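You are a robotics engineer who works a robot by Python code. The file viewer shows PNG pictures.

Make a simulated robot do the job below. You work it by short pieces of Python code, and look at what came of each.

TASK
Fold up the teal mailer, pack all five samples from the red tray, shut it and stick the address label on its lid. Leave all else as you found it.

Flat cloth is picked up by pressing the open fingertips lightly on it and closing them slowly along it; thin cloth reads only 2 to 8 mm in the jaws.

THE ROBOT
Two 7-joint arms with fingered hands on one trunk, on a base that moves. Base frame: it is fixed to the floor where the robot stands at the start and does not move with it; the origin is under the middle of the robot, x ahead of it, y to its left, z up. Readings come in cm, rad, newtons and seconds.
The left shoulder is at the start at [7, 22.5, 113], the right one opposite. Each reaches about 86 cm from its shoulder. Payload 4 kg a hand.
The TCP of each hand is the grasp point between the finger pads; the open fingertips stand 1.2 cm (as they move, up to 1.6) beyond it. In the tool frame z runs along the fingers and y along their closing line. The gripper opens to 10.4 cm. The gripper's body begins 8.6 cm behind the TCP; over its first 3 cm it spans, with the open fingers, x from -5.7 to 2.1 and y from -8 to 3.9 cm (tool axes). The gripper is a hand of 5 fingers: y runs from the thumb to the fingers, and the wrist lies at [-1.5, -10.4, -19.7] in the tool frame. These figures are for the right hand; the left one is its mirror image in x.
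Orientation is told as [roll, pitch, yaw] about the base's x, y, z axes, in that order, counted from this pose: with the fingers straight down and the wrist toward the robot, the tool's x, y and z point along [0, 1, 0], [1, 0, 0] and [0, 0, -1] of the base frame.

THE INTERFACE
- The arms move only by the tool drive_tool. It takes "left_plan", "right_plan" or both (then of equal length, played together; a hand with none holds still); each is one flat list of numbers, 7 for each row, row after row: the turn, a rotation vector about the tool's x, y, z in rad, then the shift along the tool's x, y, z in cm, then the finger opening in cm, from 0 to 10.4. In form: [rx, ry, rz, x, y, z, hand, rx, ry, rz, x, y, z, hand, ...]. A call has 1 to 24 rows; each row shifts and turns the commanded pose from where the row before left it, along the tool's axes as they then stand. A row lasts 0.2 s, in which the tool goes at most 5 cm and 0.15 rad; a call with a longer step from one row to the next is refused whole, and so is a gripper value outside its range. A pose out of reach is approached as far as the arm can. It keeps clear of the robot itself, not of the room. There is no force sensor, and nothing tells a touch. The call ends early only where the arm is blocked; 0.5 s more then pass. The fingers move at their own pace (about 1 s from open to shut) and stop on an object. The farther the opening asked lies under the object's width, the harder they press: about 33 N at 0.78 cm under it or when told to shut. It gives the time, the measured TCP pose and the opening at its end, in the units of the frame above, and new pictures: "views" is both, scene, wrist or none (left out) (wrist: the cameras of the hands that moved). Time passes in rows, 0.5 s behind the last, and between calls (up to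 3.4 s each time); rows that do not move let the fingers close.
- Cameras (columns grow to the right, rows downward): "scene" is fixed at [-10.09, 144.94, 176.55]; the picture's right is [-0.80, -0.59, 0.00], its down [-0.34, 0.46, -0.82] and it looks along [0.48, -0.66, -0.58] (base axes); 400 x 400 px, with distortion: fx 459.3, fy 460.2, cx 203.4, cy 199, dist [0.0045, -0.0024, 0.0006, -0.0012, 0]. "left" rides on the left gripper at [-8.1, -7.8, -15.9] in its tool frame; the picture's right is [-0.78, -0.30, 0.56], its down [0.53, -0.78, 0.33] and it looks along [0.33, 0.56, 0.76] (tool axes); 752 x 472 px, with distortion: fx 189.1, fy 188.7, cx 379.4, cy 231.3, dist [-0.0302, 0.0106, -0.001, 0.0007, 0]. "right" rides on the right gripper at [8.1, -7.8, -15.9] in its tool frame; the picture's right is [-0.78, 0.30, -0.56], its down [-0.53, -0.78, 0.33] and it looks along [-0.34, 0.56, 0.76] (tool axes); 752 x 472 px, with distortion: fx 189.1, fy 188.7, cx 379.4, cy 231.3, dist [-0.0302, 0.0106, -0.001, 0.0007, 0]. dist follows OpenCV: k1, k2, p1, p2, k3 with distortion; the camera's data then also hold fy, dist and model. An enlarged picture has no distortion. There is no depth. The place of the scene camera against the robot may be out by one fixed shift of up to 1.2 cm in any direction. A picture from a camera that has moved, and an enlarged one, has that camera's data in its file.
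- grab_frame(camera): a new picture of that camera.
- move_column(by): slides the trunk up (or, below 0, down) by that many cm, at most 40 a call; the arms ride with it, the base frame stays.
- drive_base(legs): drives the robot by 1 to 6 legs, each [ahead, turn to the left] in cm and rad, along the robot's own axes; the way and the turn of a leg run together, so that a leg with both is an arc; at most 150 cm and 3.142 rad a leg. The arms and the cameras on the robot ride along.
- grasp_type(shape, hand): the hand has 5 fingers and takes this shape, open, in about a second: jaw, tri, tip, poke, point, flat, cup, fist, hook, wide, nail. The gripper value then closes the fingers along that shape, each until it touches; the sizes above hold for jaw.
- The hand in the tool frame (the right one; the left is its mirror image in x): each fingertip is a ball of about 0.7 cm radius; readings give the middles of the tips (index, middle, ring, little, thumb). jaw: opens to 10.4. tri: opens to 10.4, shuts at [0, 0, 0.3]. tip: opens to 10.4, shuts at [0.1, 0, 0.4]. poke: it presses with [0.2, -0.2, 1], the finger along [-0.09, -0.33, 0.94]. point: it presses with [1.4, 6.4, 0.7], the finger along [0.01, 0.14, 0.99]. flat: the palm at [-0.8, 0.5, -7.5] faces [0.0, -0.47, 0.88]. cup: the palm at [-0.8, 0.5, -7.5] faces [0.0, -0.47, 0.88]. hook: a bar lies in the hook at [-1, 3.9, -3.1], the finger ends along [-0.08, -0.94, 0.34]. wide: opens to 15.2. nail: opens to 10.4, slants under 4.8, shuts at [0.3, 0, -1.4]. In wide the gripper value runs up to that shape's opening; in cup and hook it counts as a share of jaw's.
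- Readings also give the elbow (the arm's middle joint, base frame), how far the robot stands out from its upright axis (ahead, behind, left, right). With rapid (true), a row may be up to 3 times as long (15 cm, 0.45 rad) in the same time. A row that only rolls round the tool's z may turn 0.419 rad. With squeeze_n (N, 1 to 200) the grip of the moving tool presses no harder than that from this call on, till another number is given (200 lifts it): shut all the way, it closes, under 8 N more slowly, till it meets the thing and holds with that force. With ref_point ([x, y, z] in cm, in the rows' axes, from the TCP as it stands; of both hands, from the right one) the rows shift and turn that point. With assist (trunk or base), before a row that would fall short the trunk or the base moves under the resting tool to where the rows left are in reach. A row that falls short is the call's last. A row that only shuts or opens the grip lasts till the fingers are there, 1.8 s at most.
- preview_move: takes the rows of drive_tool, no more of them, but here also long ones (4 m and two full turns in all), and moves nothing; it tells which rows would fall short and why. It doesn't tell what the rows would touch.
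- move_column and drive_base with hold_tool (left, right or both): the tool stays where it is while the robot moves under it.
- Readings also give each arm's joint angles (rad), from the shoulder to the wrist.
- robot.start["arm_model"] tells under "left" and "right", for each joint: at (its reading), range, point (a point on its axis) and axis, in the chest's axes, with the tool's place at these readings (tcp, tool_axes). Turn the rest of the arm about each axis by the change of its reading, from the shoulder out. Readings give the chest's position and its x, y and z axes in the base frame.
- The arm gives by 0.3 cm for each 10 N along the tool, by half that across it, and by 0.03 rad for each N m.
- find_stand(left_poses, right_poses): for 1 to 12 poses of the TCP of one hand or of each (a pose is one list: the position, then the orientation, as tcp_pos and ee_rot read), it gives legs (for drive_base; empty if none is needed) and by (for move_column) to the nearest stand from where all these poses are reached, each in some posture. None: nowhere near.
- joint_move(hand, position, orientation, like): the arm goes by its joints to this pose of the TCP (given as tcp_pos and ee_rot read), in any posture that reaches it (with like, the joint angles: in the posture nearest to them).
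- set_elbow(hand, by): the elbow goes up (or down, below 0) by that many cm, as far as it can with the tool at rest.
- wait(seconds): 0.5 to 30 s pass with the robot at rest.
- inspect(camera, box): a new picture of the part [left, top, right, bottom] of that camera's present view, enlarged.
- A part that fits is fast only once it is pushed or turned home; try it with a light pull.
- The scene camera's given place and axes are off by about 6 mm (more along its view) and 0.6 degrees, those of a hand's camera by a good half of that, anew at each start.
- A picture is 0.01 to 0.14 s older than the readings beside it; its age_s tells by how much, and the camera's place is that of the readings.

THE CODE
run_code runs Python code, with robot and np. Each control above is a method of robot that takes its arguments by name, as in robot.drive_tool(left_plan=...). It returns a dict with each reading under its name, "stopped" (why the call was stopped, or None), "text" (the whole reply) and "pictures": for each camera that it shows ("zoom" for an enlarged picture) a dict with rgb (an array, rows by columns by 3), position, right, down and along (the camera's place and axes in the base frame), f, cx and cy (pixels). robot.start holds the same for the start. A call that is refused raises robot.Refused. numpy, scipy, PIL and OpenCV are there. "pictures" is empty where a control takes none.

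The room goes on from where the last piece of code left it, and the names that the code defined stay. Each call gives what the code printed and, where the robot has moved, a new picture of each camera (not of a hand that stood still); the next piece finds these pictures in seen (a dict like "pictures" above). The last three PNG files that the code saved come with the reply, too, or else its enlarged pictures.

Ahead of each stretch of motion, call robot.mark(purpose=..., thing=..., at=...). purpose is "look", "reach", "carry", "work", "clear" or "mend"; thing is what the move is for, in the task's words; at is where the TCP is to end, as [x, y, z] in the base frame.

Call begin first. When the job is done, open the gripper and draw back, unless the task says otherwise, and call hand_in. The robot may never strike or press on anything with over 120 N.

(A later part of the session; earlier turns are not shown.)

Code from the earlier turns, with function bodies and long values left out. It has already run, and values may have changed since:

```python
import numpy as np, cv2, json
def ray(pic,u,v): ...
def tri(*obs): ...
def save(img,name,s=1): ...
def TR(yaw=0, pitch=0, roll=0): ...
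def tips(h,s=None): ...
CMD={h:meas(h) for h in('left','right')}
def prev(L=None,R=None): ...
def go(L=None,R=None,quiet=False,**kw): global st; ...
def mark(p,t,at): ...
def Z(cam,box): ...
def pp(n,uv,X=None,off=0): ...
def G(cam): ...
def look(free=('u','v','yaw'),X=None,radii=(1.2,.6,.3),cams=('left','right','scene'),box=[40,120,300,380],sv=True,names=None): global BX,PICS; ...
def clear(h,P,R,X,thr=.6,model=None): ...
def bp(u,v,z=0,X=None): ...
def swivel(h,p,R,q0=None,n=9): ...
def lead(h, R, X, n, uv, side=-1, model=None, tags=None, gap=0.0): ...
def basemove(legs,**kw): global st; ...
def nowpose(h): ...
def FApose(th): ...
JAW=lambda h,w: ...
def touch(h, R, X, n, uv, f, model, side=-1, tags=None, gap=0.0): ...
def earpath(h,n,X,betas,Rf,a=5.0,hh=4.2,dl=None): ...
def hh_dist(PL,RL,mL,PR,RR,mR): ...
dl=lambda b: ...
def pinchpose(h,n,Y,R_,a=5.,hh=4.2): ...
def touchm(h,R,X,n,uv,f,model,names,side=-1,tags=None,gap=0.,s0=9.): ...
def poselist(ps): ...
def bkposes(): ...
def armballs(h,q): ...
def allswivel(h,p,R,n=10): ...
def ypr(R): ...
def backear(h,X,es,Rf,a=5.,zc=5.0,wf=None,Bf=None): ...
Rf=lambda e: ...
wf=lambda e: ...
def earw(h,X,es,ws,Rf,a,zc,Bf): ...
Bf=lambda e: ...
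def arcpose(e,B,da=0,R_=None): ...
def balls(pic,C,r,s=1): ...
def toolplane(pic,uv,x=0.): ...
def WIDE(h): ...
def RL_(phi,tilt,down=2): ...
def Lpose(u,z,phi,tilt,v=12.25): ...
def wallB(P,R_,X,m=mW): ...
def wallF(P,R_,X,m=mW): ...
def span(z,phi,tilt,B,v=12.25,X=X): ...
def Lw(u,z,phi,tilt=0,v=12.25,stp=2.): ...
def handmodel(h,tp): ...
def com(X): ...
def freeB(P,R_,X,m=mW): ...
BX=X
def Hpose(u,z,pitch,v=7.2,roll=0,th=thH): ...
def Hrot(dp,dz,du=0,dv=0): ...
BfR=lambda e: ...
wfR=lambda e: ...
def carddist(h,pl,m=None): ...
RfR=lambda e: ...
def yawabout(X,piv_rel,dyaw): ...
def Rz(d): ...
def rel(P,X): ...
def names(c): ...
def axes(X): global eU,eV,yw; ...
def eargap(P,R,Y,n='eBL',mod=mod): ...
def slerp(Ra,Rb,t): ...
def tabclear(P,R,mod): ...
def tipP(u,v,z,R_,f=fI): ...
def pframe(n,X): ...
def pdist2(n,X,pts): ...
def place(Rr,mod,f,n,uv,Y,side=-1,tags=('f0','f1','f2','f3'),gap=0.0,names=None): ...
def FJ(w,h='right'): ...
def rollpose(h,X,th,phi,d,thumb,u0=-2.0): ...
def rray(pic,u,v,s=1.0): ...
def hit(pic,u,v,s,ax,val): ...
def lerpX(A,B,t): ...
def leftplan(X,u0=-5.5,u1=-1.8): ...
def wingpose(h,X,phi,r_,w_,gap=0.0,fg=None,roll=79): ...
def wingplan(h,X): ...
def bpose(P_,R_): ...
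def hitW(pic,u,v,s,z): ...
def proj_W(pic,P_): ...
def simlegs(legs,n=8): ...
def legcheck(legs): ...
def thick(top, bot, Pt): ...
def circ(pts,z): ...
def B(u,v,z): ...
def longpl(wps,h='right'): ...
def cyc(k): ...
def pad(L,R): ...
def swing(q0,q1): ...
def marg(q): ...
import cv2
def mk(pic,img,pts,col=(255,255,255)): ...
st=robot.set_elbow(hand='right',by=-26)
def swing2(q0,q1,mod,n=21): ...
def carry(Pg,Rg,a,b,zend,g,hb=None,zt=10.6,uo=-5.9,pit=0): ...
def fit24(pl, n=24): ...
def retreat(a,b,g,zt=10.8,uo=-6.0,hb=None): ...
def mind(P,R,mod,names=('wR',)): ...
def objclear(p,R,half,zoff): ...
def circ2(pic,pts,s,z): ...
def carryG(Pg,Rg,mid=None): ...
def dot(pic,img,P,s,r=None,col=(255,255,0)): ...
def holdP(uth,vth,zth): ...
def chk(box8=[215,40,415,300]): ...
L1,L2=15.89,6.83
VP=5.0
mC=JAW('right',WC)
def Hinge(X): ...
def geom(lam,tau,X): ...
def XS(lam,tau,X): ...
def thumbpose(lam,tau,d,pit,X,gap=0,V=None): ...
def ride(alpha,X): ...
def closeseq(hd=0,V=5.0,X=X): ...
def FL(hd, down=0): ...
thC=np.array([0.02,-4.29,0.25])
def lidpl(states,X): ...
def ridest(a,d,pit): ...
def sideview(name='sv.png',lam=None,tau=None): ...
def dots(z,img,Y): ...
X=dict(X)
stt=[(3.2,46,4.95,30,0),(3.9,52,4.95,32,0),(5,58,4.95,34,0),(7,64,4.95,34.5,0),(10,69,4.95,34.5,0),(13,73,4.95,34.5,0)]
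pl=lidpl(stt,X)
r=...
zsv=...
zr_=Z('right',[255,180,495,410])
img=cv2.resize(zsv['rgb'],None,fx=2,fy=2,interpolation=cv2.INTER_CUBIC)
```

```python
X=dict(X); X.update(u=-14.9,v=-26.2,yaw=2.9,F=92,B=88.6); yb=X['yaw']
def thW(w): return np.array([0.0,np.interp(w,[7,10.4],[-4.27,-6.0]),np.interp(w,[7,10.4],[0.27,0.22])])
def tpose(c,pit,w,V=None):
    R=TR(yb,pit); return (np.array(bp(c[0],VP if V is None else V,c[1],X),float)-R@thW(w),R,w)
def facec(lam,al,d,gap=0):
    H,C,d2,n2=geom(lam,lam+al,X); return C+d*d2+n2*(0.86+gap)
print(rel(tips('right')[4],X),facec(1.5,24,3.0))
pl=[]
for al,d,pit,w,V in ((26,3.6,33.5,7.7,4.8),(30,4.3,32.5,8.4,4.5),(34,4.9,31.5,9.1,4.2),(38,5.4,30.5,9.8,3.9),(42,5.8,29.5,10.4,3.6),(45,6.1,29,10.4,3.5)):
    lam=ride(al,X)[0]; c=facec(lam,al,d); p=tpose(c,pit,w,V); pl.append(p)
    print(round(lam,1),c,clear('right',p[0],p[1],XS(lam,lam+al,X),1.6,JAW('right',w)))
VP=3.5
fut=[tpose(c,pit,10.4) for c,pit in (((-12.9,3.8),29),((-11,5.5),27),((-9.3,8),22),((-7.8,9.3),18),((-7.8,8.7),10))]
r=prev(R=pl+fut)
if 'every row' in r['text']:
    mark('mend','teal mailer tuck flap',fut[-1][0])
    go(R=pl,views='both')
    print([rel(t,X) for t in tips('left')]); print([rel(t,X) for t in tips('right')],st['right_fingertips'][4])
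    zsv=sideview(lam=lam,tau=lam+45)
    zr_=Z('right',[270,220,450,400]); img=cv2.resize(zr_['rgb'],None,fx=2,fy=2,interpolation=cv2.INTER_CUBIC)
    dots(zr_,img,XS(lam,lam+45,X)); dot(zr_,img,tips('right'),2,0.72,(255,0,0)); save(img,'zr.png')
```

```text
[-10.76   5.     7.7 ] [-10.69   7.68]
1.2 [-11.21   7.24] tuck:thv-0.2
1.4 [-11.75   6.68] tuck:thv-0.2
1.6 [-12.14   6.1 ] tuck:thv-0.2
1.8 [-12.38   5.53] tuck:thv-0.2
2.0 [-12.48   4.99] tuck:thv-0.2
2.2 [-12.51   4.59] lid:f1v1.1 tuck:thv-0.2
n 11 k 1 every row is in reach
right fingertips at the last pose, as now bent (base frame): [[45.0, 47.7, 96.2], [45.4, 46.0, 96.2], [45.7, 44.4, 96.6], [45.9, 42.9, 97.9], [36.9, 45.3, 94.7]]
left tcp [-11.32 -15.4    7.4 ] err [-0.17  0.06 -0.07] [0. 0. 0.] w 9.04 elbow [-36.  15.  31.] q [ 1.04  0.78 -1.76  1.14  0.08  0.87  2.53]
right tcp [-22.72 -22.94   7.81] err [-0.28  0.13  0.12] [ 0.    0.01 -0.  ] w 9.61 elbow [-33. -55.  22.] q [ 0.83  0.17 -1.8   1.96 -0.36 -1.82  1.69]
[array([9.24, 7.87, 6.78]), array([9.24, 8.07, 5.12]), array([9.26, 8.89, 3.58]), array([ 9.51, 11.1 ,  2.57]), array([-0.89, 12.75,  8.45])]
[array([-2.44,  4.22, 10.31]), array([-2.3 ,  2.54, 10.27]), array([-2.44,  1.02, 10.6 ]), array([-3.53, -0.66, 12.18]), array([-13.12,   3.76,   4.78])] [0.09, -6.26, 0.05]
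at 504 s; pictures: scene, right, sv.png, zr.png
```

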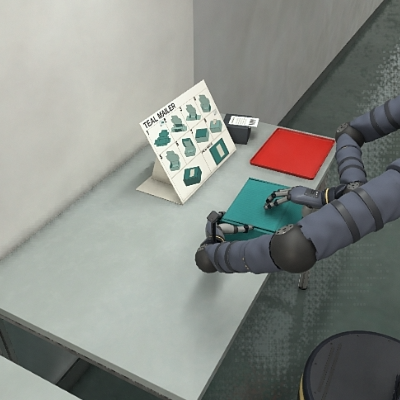

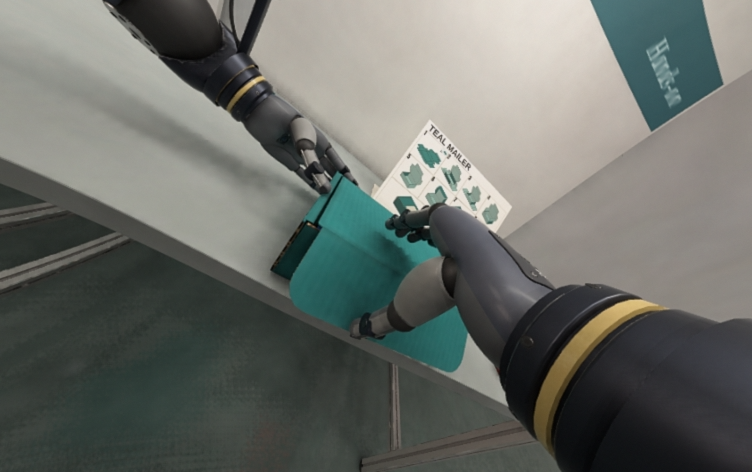

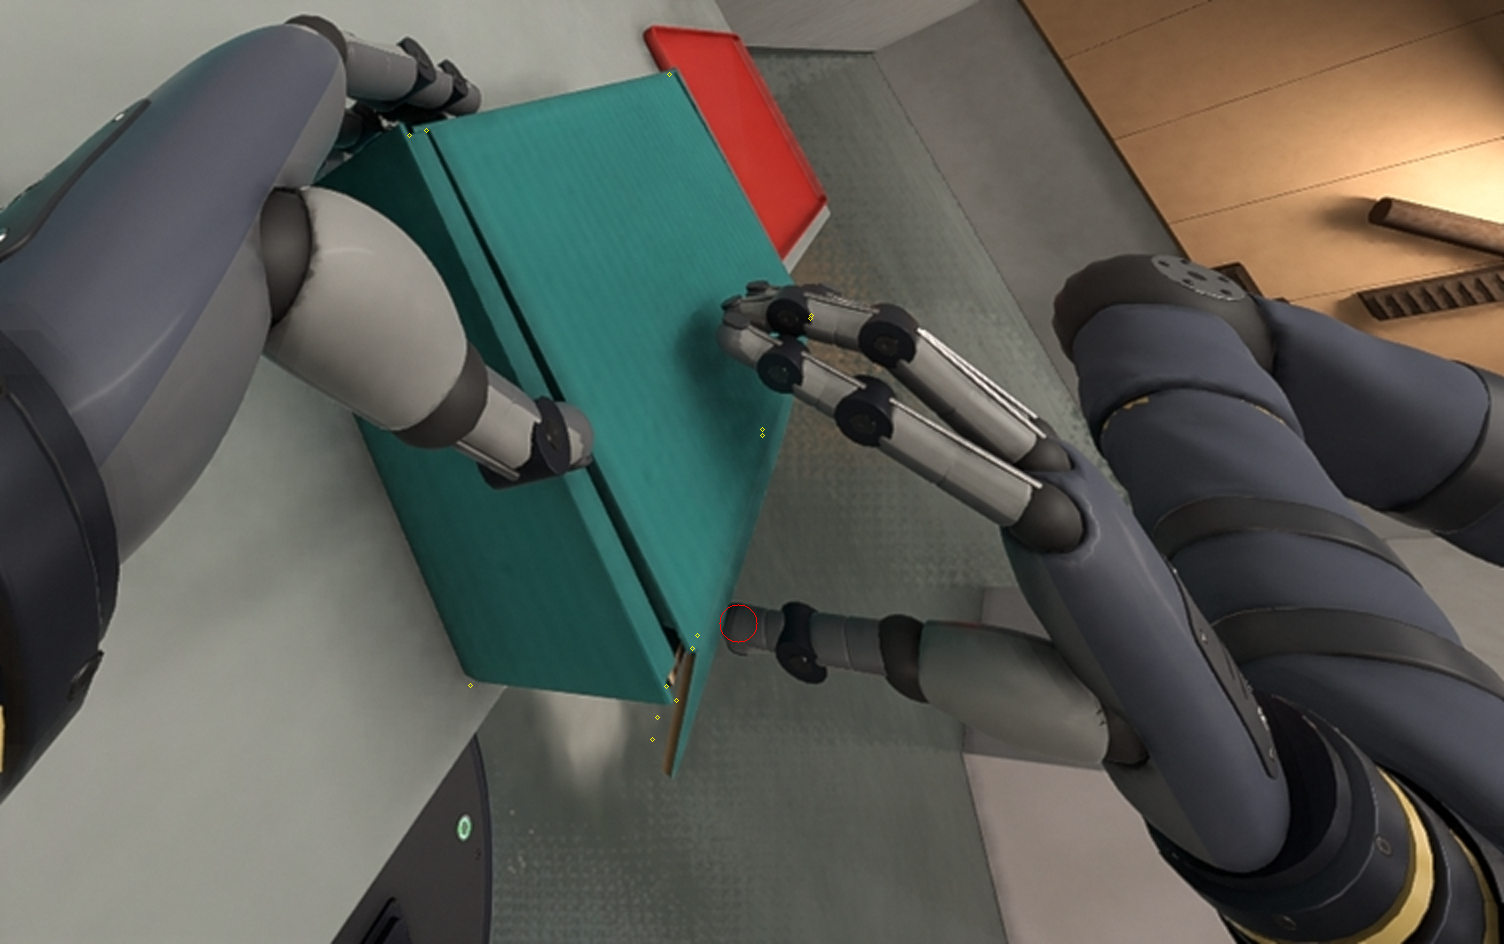

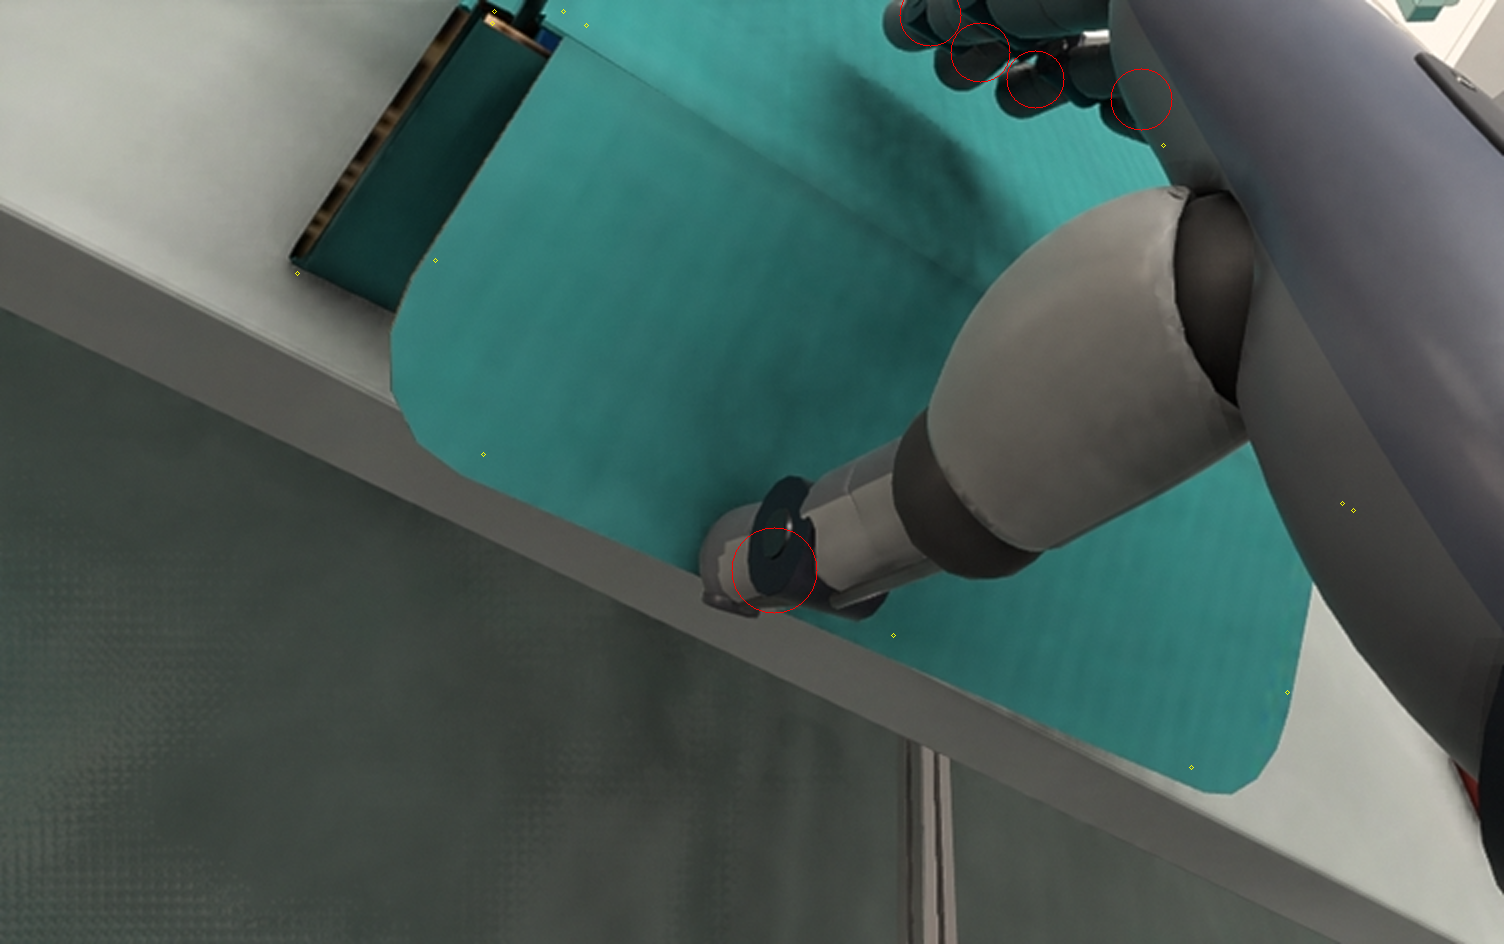

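```python
X2=look(free=('u','v','yaw','lid','tuck','B'),X=dict(XS(1.5,39,X),wL=90,wR=90,F=93),box=[190,130,340,280],sv=False)
print(180-BX['B']-BX['lid'], 'crease',rel(pp('tuck',(31.5,3.5),BX),X),'tip',rel(pp('tuck',(38.33,3.5),BX),X))
# plane through the right camera and the tip edge -> line in the U-z plane at V=3.6
def edgeline(pic,pts,s,V=3.6):
    (o,d1),(_,d2)=[ray(pic,u/s,v/s) for u,v in pts]; n=np.cross(d1,d2)
    out=[]
    for z in (3.0,3.5,4.0,4.5):
        a=np.array(bp(0,V,z,X),float); e=np.array(bp(1,V,z,X),float)-a
        out.append((round(float(n@(o-a)/(n@e)),2),z))
    return out
print(edgeline(zr_,[(470,477),(1100,748)],2))
print('crease line',[(round(float(u),2),z) for (u,z) in [(rel(hitW(zr_,700,120,2,z),X)[0],z) for z in (8.0,8.3,8.6)]])
print('thumb by right cam',[rel(hitW(zr_,748,552,2,z),X) for z in (4.4,4.8)],'by both',rel(tri((zr_,748/2,552/2),(zsv,740/2,624/2))[0],X))
print(rel(G('right')['position'],X))
```

```text
{'u': (-14.73, ''), 'v': (-26.3, ''), 'yaw': (3.0, ''), 'lid': (90.62, 79), 'tuck': (35.34, 65), 'B': (88.93, 70)} med 0.052
0.4521020173343686 crease [-7.49  3.38  7.82] tip [-13.09   3.37   3.91]
[(-12.57, 3.0), (-12.9, 3.5), (-13.23, 4.0), (-13.55, 4.5)]
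crease line [(-7.8, 8.0), (-8.24, 8.3), (-8.69, 8.6)]
thumb by right cam [array([-12.76,   4.05,   4.4 ]), array([-13.04,   4.31,   4.8 ])] by both [-12.99   4.19   4.93]
[-22.16  12.69  17.75]
at 508 s; pictures: 1054_zoom.png
```

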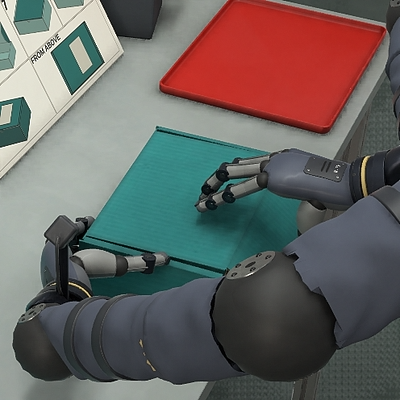

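```python
pl=[tpose(c,pit,10.4) for c,pit in (((-12.52,4.2),29.8),((-12.53,3.8),30.6),((-12.54,3.45),31.3),((-12.55,3.15),32))]
go(R=pl,views='both')
print([rel(t,X) for t in tips('right')],st['right_fingertips'][4])
zsv=sideview(lam=2,tau=49)
zr_=Z('right',[310,270,410,370]); img=cv2.resize(zr_['rgb'],None,fx=2,fy=2,interpolation=cv2.INTER_CUBIC)
dots(zr_,img,XS(2,49,X)); dot(zr_,img,tips('right'),2,0.72,(255,0,0)); save(img,'zr.png')
```

```text
left tcp [-11.01 -15.29   7.34] err [ 0.14  0.17 -0.13] [ 0. -0.  0.] w 9.11 elbow [-36.  15.  31.] q [ 1.04  0.78 -1.76  1.13  0.08  0.87  2.53]
right tcp [-22.79 -22.89   6.82] err [-0.14  0.2   0.3 ] [-0.    0.01 -0.  ] w 9.02 elbow [-35. -56.  19.] q [ 0.72  0.18 -1.76  1.92 -0.52 -1.77  1.64]
[array([-2.64,  4.29,  9.6 ]), array([-2.49,  2.61,  9.56]), array([-2.65,  1.09,  9.89]), array([-3.82, -0.58, 11.42]), array([-12.42,   3.7 ,   3.74])] [0.0, -5.63, 0.15]
at 513 s; pictures: scene, right, sv.png, zr.png
```

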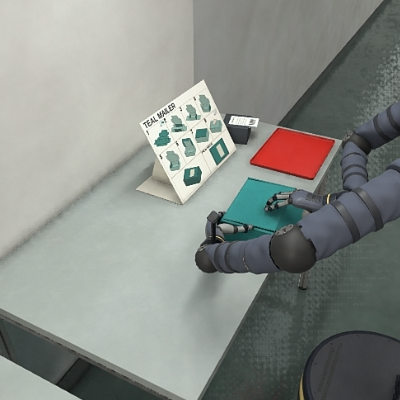

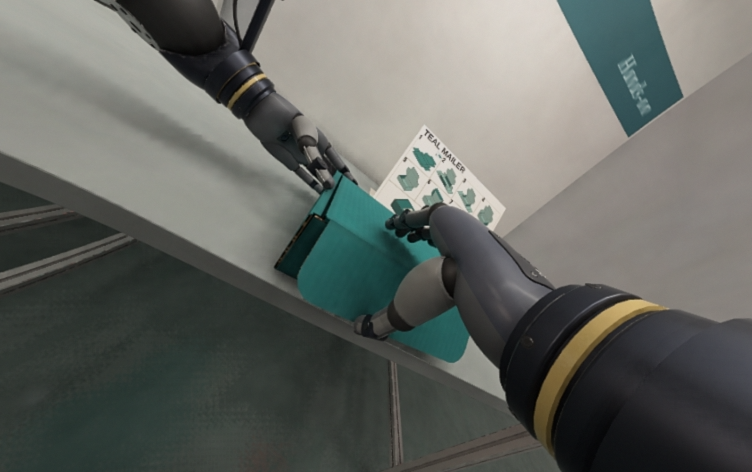

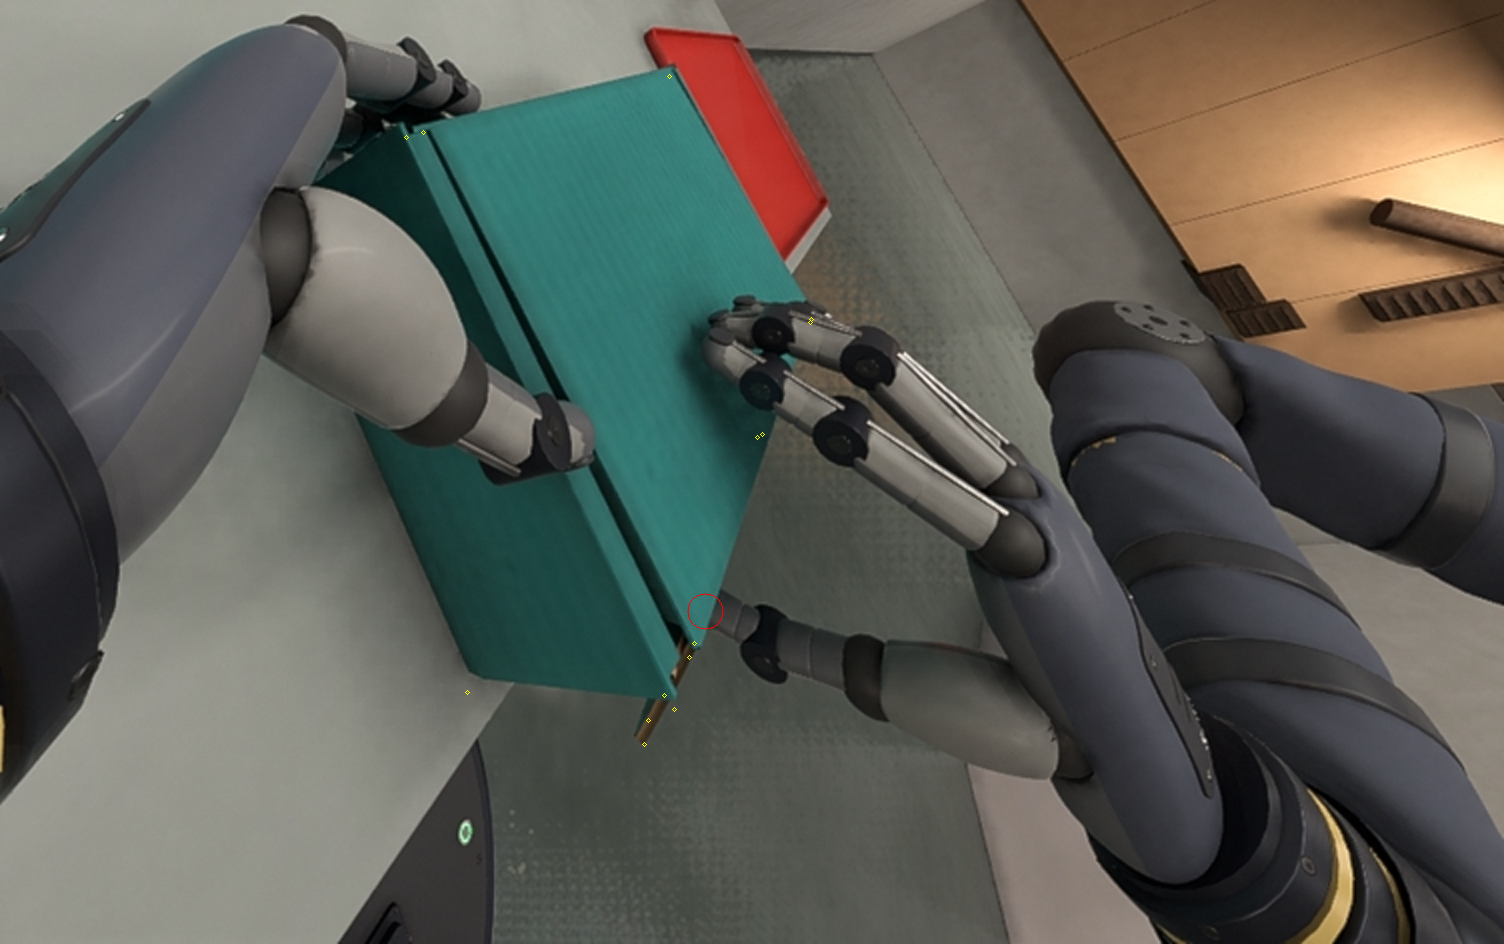

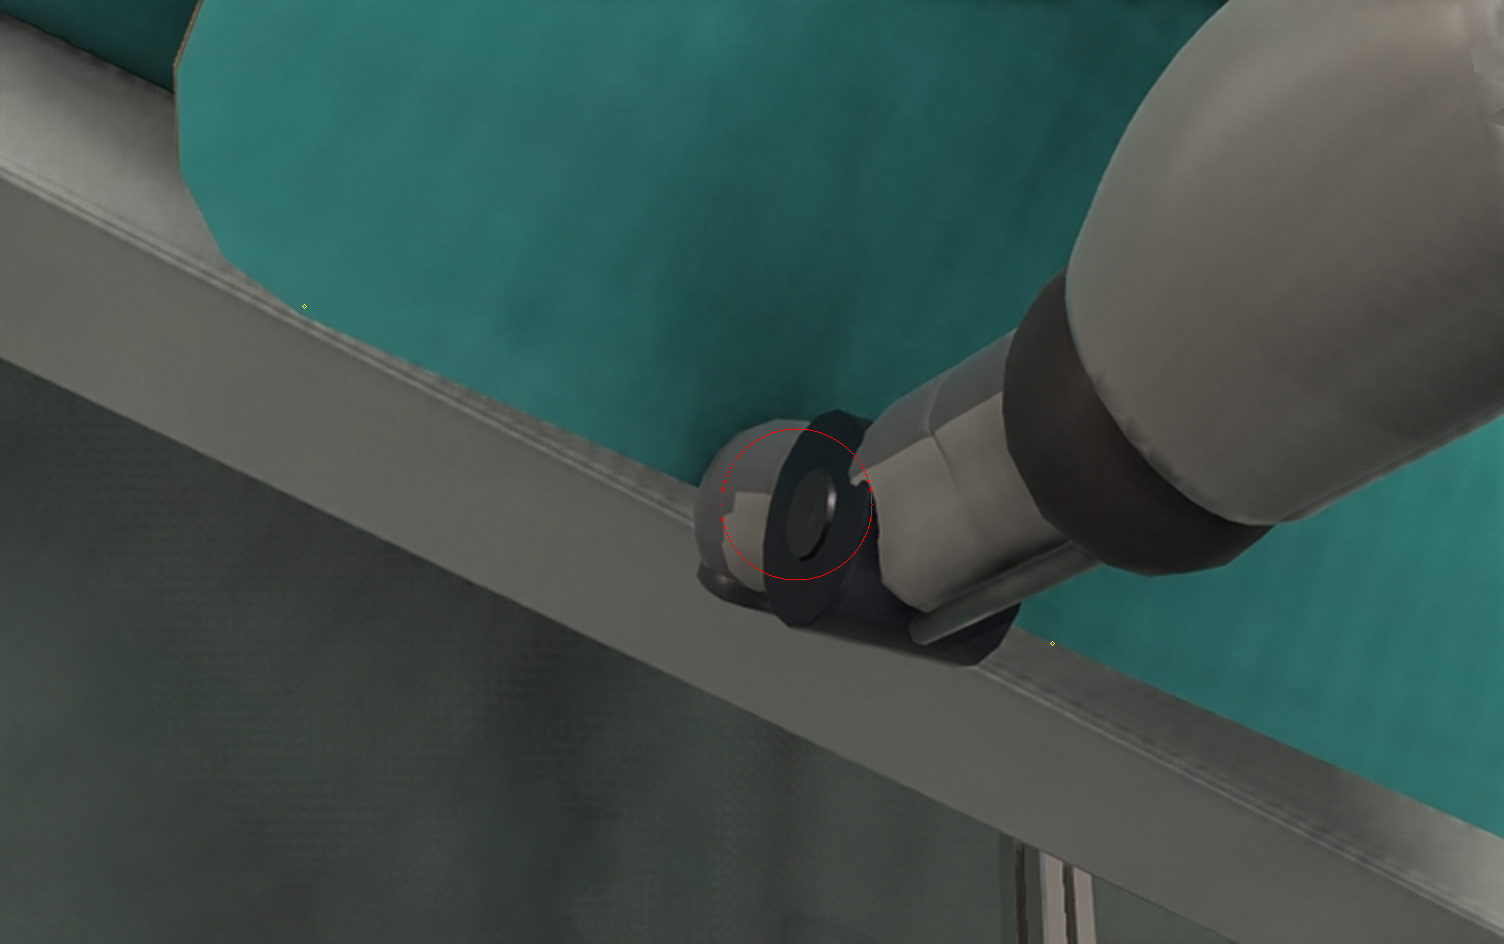

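```python
pl=[tpose(c,pit,10.4) for c,pit in (((-12.72,2.98),32.5),((-12.9,2.78),33))]
go(R=pl,views='both')
print([rel(t,X) for t in tips('right')],st['right_fingertips'][4])
zsv=sideview(lam=2,tau=49)
zr_=Z('right',[310,270,410,370]); img=cv2.resize(zr_['rgb'],None,fx=2,fy=2,interpolation=cv2.INTER_CUBIC)
dots(zr_,img,XS(2,49,X)); dot(zr_,img,tips('right'),2,0.72,(255,0,0)); save(img,'zr.png')
```

```text
left tcp [-11.03 -15.3    7.34] err [ 0.12  0.15 -0.13] [ 0. -0.  0.] w 9.09 elbow [-36.  15.  31.] q [ 1.04  0.78 -1.76  1.13  0.08  0.87  2.53]
right tcp [-23.15 -23.06   6.23] err [-0.09  0.05 -0.  ] [-0.  0. -0.] w 9.19 elbow [-37. -56.  18.] q [ 0.65  0.19 -1.73  1.91 -0.61 -1.74  1.6 ]
[array([-3.07,  4.14,  9.12]), array([-2.93,  2.46,  9.09]), array([-3.09,  0.94,  9.42]), array([-4.3 , -0.73, 10.92]), array([-12.92,   3.79,   3.03])] [0.23, -5.8, 0.06]
at 516 s; pictures: scene, right, sv.png, zr.png
```

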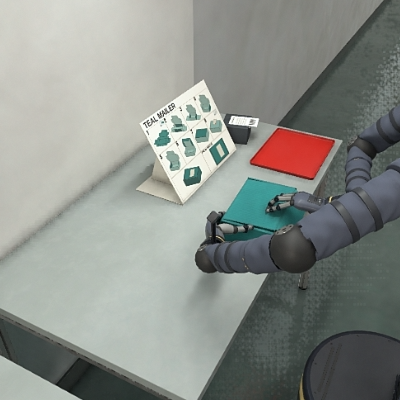

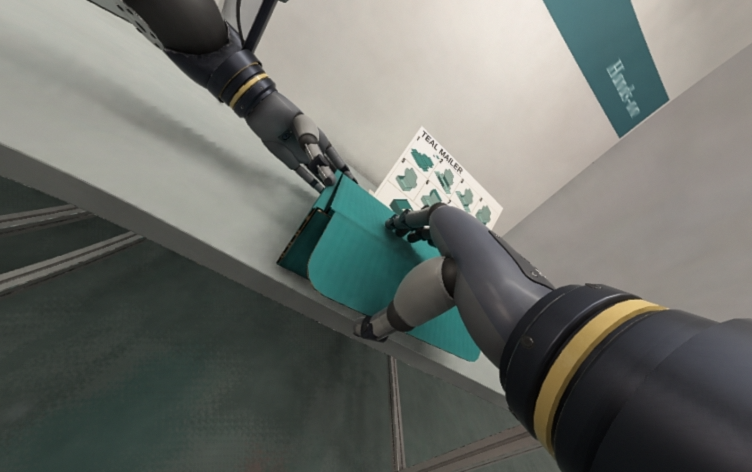

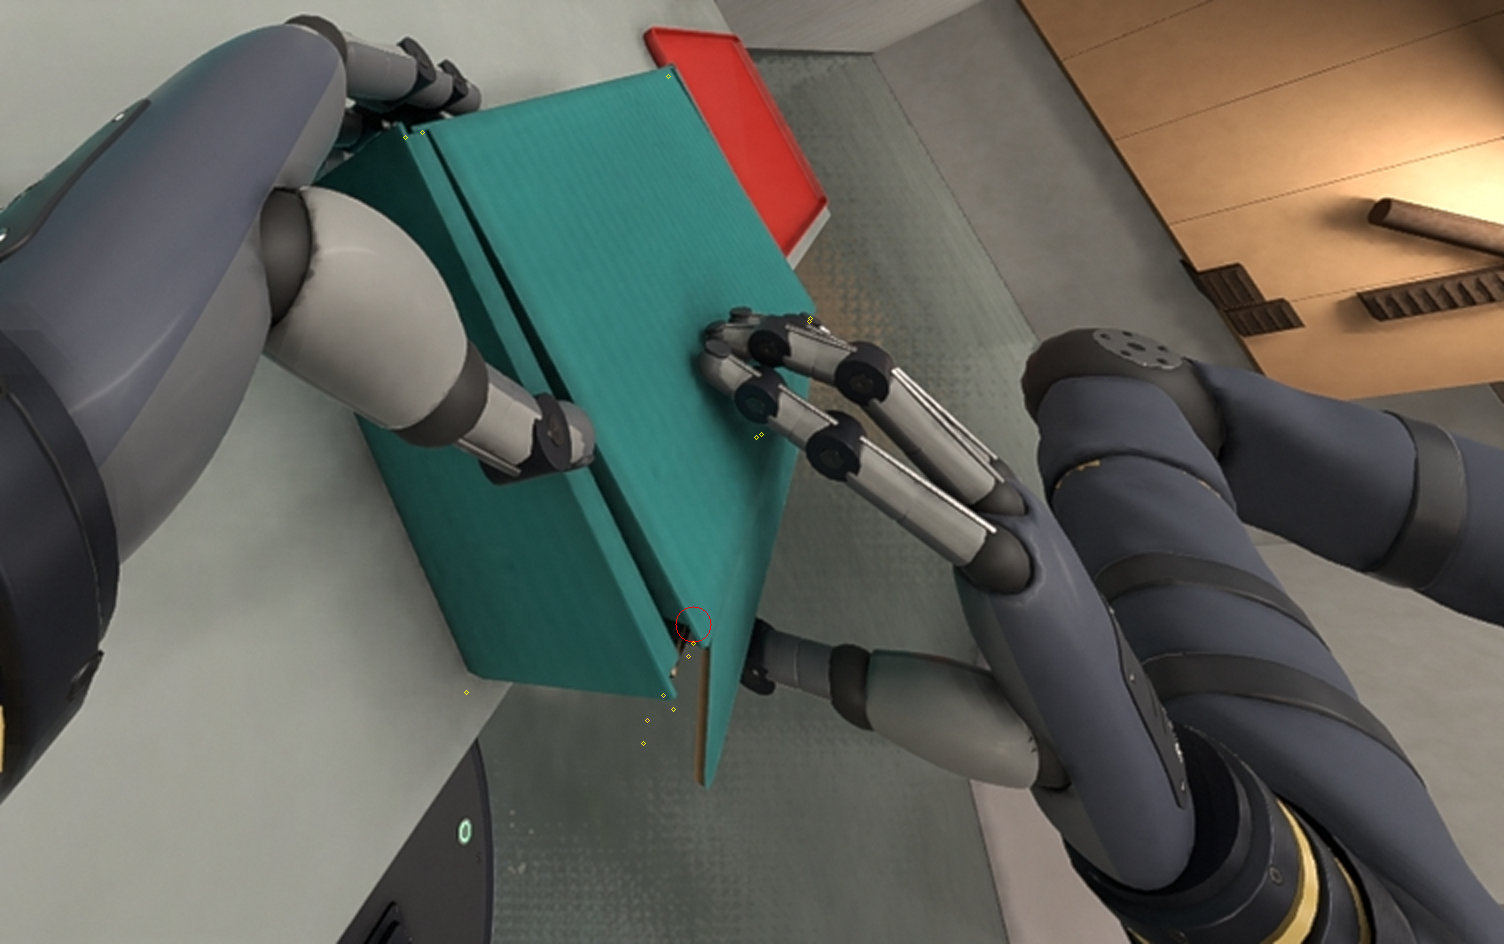

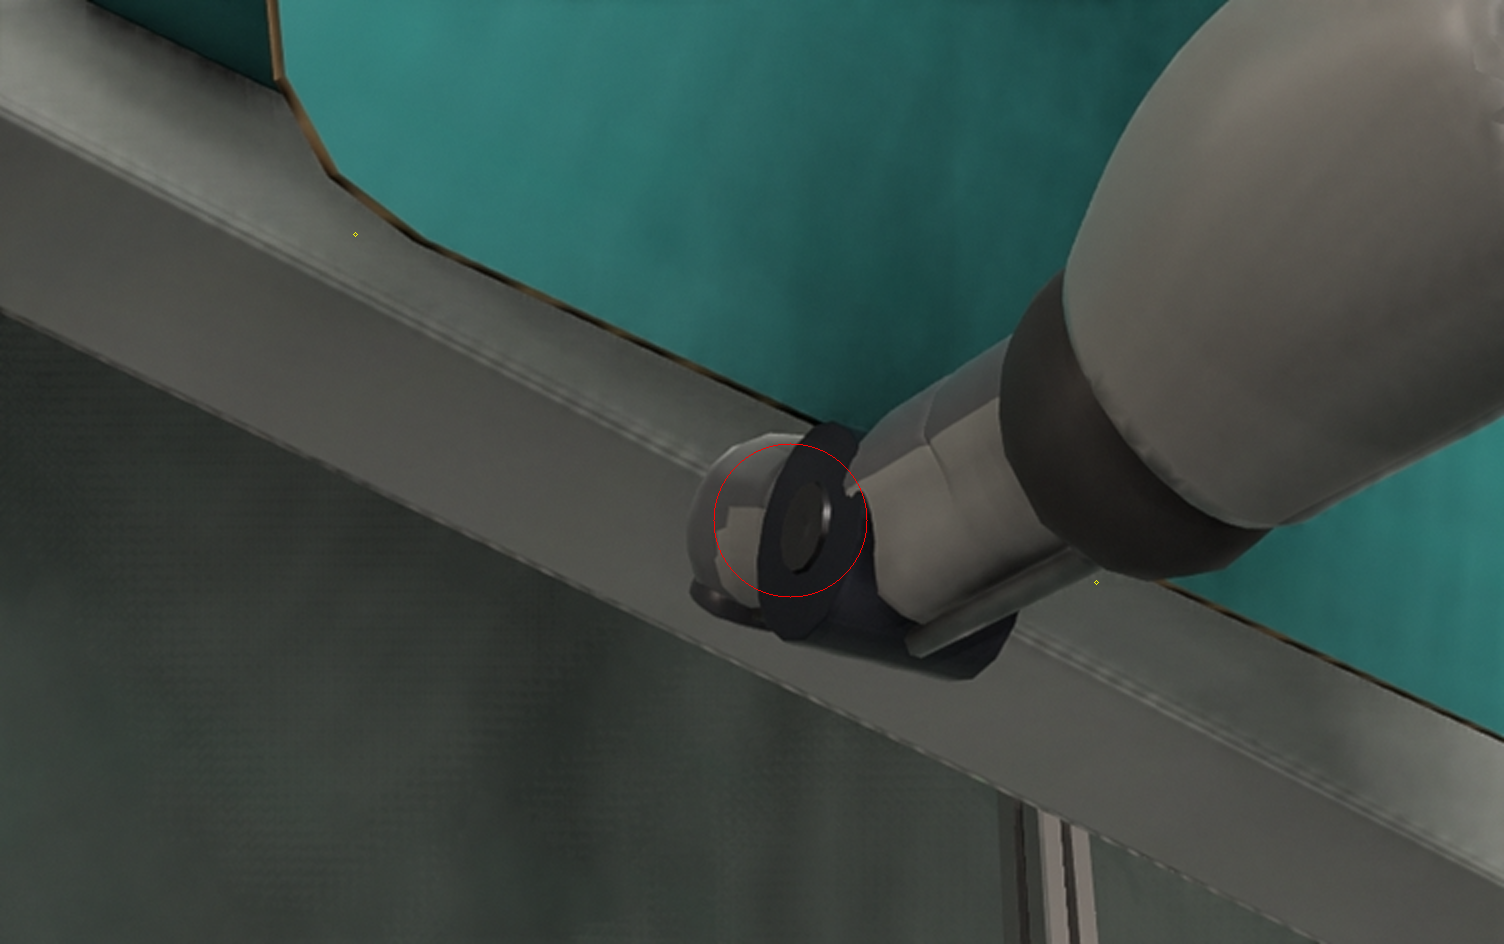

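```python
X2=look(free=('u','v','yaw','lid','tuck','F'),X=dict(XS(3.2,32,dict(X,u=-14.6,v=-26.3,yaw=3.6)),wL=90,wR=90,F=92),box=[190,130,340,280],sv=False)
print(180-BX['B']-BX['lid'])
X=dict(X,u=BX['u'],v=BX['v'],yaw=BX['yaw']); 
print('crease',rel(pp('tuck',(31.5,3.5),BX),X),'tip',rel(pp('tuck',(38.33,3.5),BX),X),[rel(t,X) for t in tips('right')])
img=cv2.resize(zsv['rgb'],None,fx=2,fy=2,interpolation=cv2.INTER_CUBIC); dots(zsv,img,BX); save(img,'sv.png')
print([rel(t,X) for t in tips('left')])
```

```text
{'u': (-14.64, ''), 'v': (-26.34, ''), 'yaw': (3.66, ''), 'lid': (88.34, 44), 'tuck': (32.69, 57), 'F': (89.35, 20)} med 0.063
3.055847515395172
crease [-7.58  3.5   8.54] tip [-13.52   3.5    5.16] [array([-3.27,  4.33,  9.12]), array([-3.14,  2.65,  9.09]), array([-3.33,  1.14,  9.42]), array([-4.56, -0.52, 10.92]), array([-13.11,   4.12,   3.03])]
[array([9.39, 7.98, 6.74]), array([9.28, 8.24, 5.08]), array([9.43, 8.89, 3.64]), array([ 9.7 , 11.2 ,  2.52]), array([-0.59, 12.98,  8.51])]
at 518 s; pictures: sv.png
```

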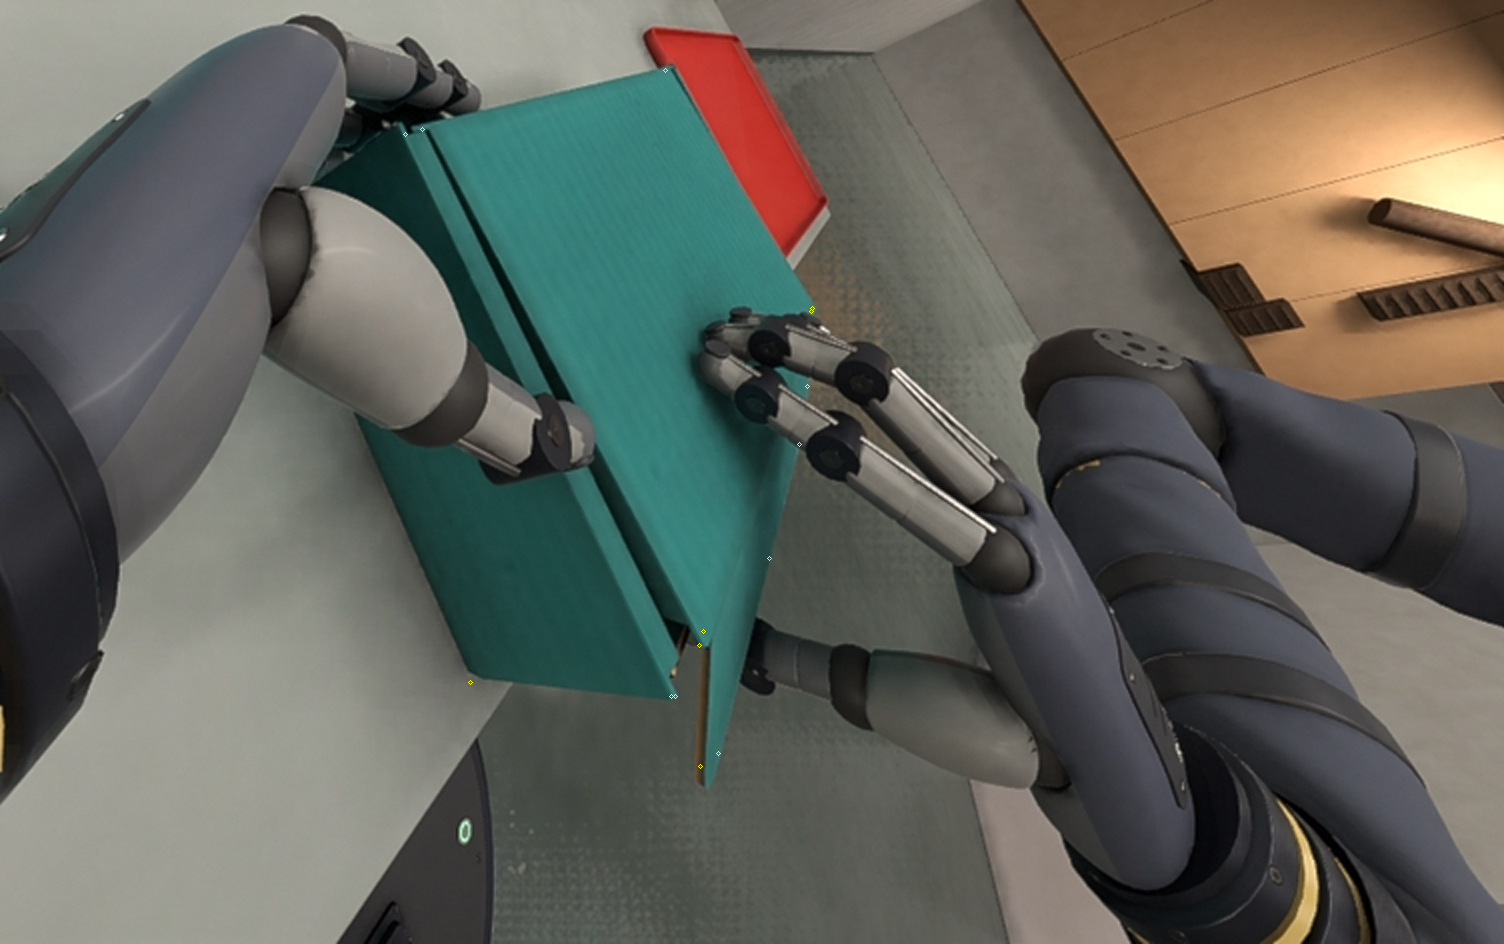

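```python
X=dict(X,F=93.5); 
Pc,Rc_=CMD['right']; hd0=2.9
thT=Rc_.T@(np.array(bp(-13.11,4.12,3.03,X),float)-Pc); fiT=Rc_.T@(np.array(bp(-3.2,4.33,9.1,X),float)-Pc); ET=Rc_.T@(np.array(bp(-13.52,4.12,5.16,X),float)-Pc)
print(thT,fiT,ET)
def fromE(E):
    H=Hinge(X); v=np.array(E)-H; r_=np.linalg.norm(v)
    tau=np.degrees(np.arccos((r_**2-L1**2-L2**2)/(2*L1*L2)))
    lam=np.degrees(np.arctan2(v[1],-v[0])+np.arctan2(L2*np.sin(np.radians(tau)),L1+L2*np.cos(np.radians(tau))))
    return lam,tau
def lidgap(f,lam):
    H=Hinge(X); l=np.radians(lam); return (np.array([f[0],f[2]])-H)@np.array([np.sin(l),np.cos(l)])-0.86
def Epose(E,pit,V=4.12):
    R=TR(hd0,pit); return np.array(bp(E[0],V,E[1],X),float)-R@ET,R
def plan_E(Es,gaps):
    out=[]
    for E,gp in zip(Es,gaps):
        lam,tau=fromE(E)
        for pit in np.arange(5,45,0.25):
            p,R=Epose(E,pit)
            if lidgap(rel(p+R@fiT,X),lam)>=gp: break
        b=rel(p+R@thT,X)
        print(E,'lam %.1f tau %.1f pit %.1f'%(lam,tau,pit),'ball',b[[0,2]],'fing',rel(p+R@fiT,X)[[0,2]],clear('right',p,R,XS(lam,tau,X),1.0,JAW('right',10.2)))
        out.append((p,R,10.4))
    return out
print(fromE((-13.52,5.16)),lidgap(rel(Pc+Rc_@fiT,X),3.1))
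Es=[(-13.15,5.35),(-12.7,5.7),(-12.2,6.2),(-11.65,6.9),(-11.1,7.7),(-10.6,8.6),(-10.1,9.6),(-9.7,10.5)]
plA=plan_E(Es,[0.1,0.2,0.25,0.3,0.3,0.3,0.3,0.3])
Es2=[(-9.1,11.0),(-8.3,11.15),(-7.5,11.15),(-6.9,11.1)]
plB=plan_E(Es2,[0.3]*4)
r=prev(R=plA+plB)
```

```text
[ 0.3  -5.87  0.  ] [0.64 5.74 0.31] [ 0.29 -5.06 -2.01]
(np.float64(3.0269110968097546), np.float64(32.63007040463898)) -0.07810041820224134
(-13.15, 5.35) lam 5.5 tau 40.2 pit 35.8 ball [-12.64   3.24] fing [-3.03  9.78] lid:f1v-0.1 tuck:th^-0.7
(-12.7, 5.7) lam 8.5 tau 48.0 pit 37.5 ball [-12.12   3.61] fing [-2.72 10.44] lid:f1v0.1 tuck:th^-0.7
(-12.2, 6.2) lam 11.7 tau 55.6 pit 38.0 ball [-11.61   4.11] fing [-2.26 11.02] lid:f1v0.1 tuck:thv-0.7
(-11.65, 6.9) lam 15.5 tau 62.9 pit 37.8 ball [-11.07   4.81] fing [-1.69 11.68] lid:f1v0.2 tuck:thv-0.7
(-11.1, 7.7) lam 19.3 tau 69.3 pit 36.0 ball [-10.58   5.59] fing [-1.   12.17] lid:f1v0.2 tuck:thv-0.7
(-10.6, 8.6) lam 23.1 tau 74.4 pit 33.5 ball [-10.17   6.47] fing [-0.31 12.63] lid:f1v0.2 tuck:thv-0.7
(-10.1, 9.6) lam 27.2 tau 78.7 pit 30.5 ball [-9.78  7.45] fing [ 0.38 13.09] lid:f1v0.2 tuck:thv-0.7
(-9.7, 10.5) lam 30.6 tau 81.5 pit 27.2 ball [-9.51  8.34] fing [ 0.96 13.39] F:thv0.9 lid:f1v0.2 tuck:thv-0.7
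(-9.1, 11.0) lam 33.4 tau 86.3 pit 25.0 ball [-8.99  8.83] fing [ 1.67 13.47] F:thv0.6 lid:f1v0.2 tuck:thv-0.7
(-8.3, 11.15) lam 35.5 tau 93.2 pit 23.0 ball [-8.27  8.98] fing [ 2.55 13.24] F:thv0.2 lid:f1v0.2 tuck:thv-0.7
(-7.5, 11.15) lam 36.9 tau 100.1 pit 20.8 ball [-7.55  8.98] fing [ 3.42 12.81] F:th^0.0 lid:f1v0.2 tuck:thv-0.7
(-6.9, 11.1) lam 37.7 tau 105.2 pit 19.0 ball [-7.02  8.93] fing [ 4.07 12.43] F:th^0.3 lid:f1v0.2 tuck:thv-0.7
n 12 k 1 every row is in reach
right fingertips at the last pose, as now bent (base frame): [[47.0, 48.2, 98.4], [47.4, 46.5, 98.3], [47.6, 45.0, 98.7], [47.2, 43.2, 100.4], [36.5, 45.3, 94.9]]
at 520 s; pictures: scene
```

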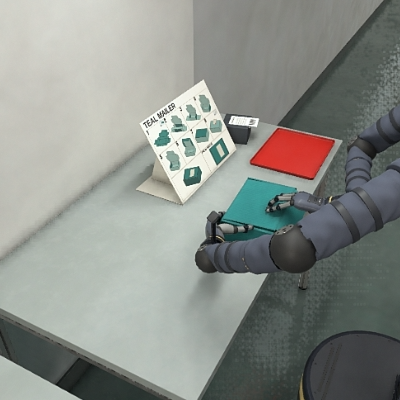

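```python
mark('work','teal mailer tuck flap',plB[-1][0])
go(R=plA,views='both')
print([rel(t,X) for t in tips('right')],st['right_fingertips'][4])
zsv=sideview(lam=30.6,tau=81.5)
zr_=Z('right',[260,200,480,420]); img=cv2.resize(zr_['rgb'],None,fx=2,fy=2,interpolation=cv2.INTER_CUBIC)
dots(zr_,img,XS(30.6,81.5,X)); dot(zr_,img,tips('right'),2,0.72,(255,0,0)); save(img,'zr.png')
```

```text
left tcp [-10.99 -15.25   7.38] err [ 0.16  0.21 -0.09] [ 0.   -0.    0.01] w 9.0 elbow [-36.  15.  31.] q [ 1.04  0.78 -1.76  1.14  0.08  0.86  2.53]
right tcp [-19.28 -22.8   11.12] err [-0.12  0.06  0.09] [-0.01  0.    0.  ] w 9.21 elbow [-36. -56.  19.] q [ 0.7   0.19 -1.51  1.98 -0.41 -1.71  1.4 ]
[array([ 0.88,  4.36, 13.48]), array([ 1.  ,  2.68, 13.44]), array([ 0.86,  1.16, 13.79]), array([-0.21, -0.49, 15.41]), array([-9.52,  3.89,  8.41])] [0.02, -5.79, 0.09]
at 523 s; pictures: scene, right, sv.png, zr.png
```

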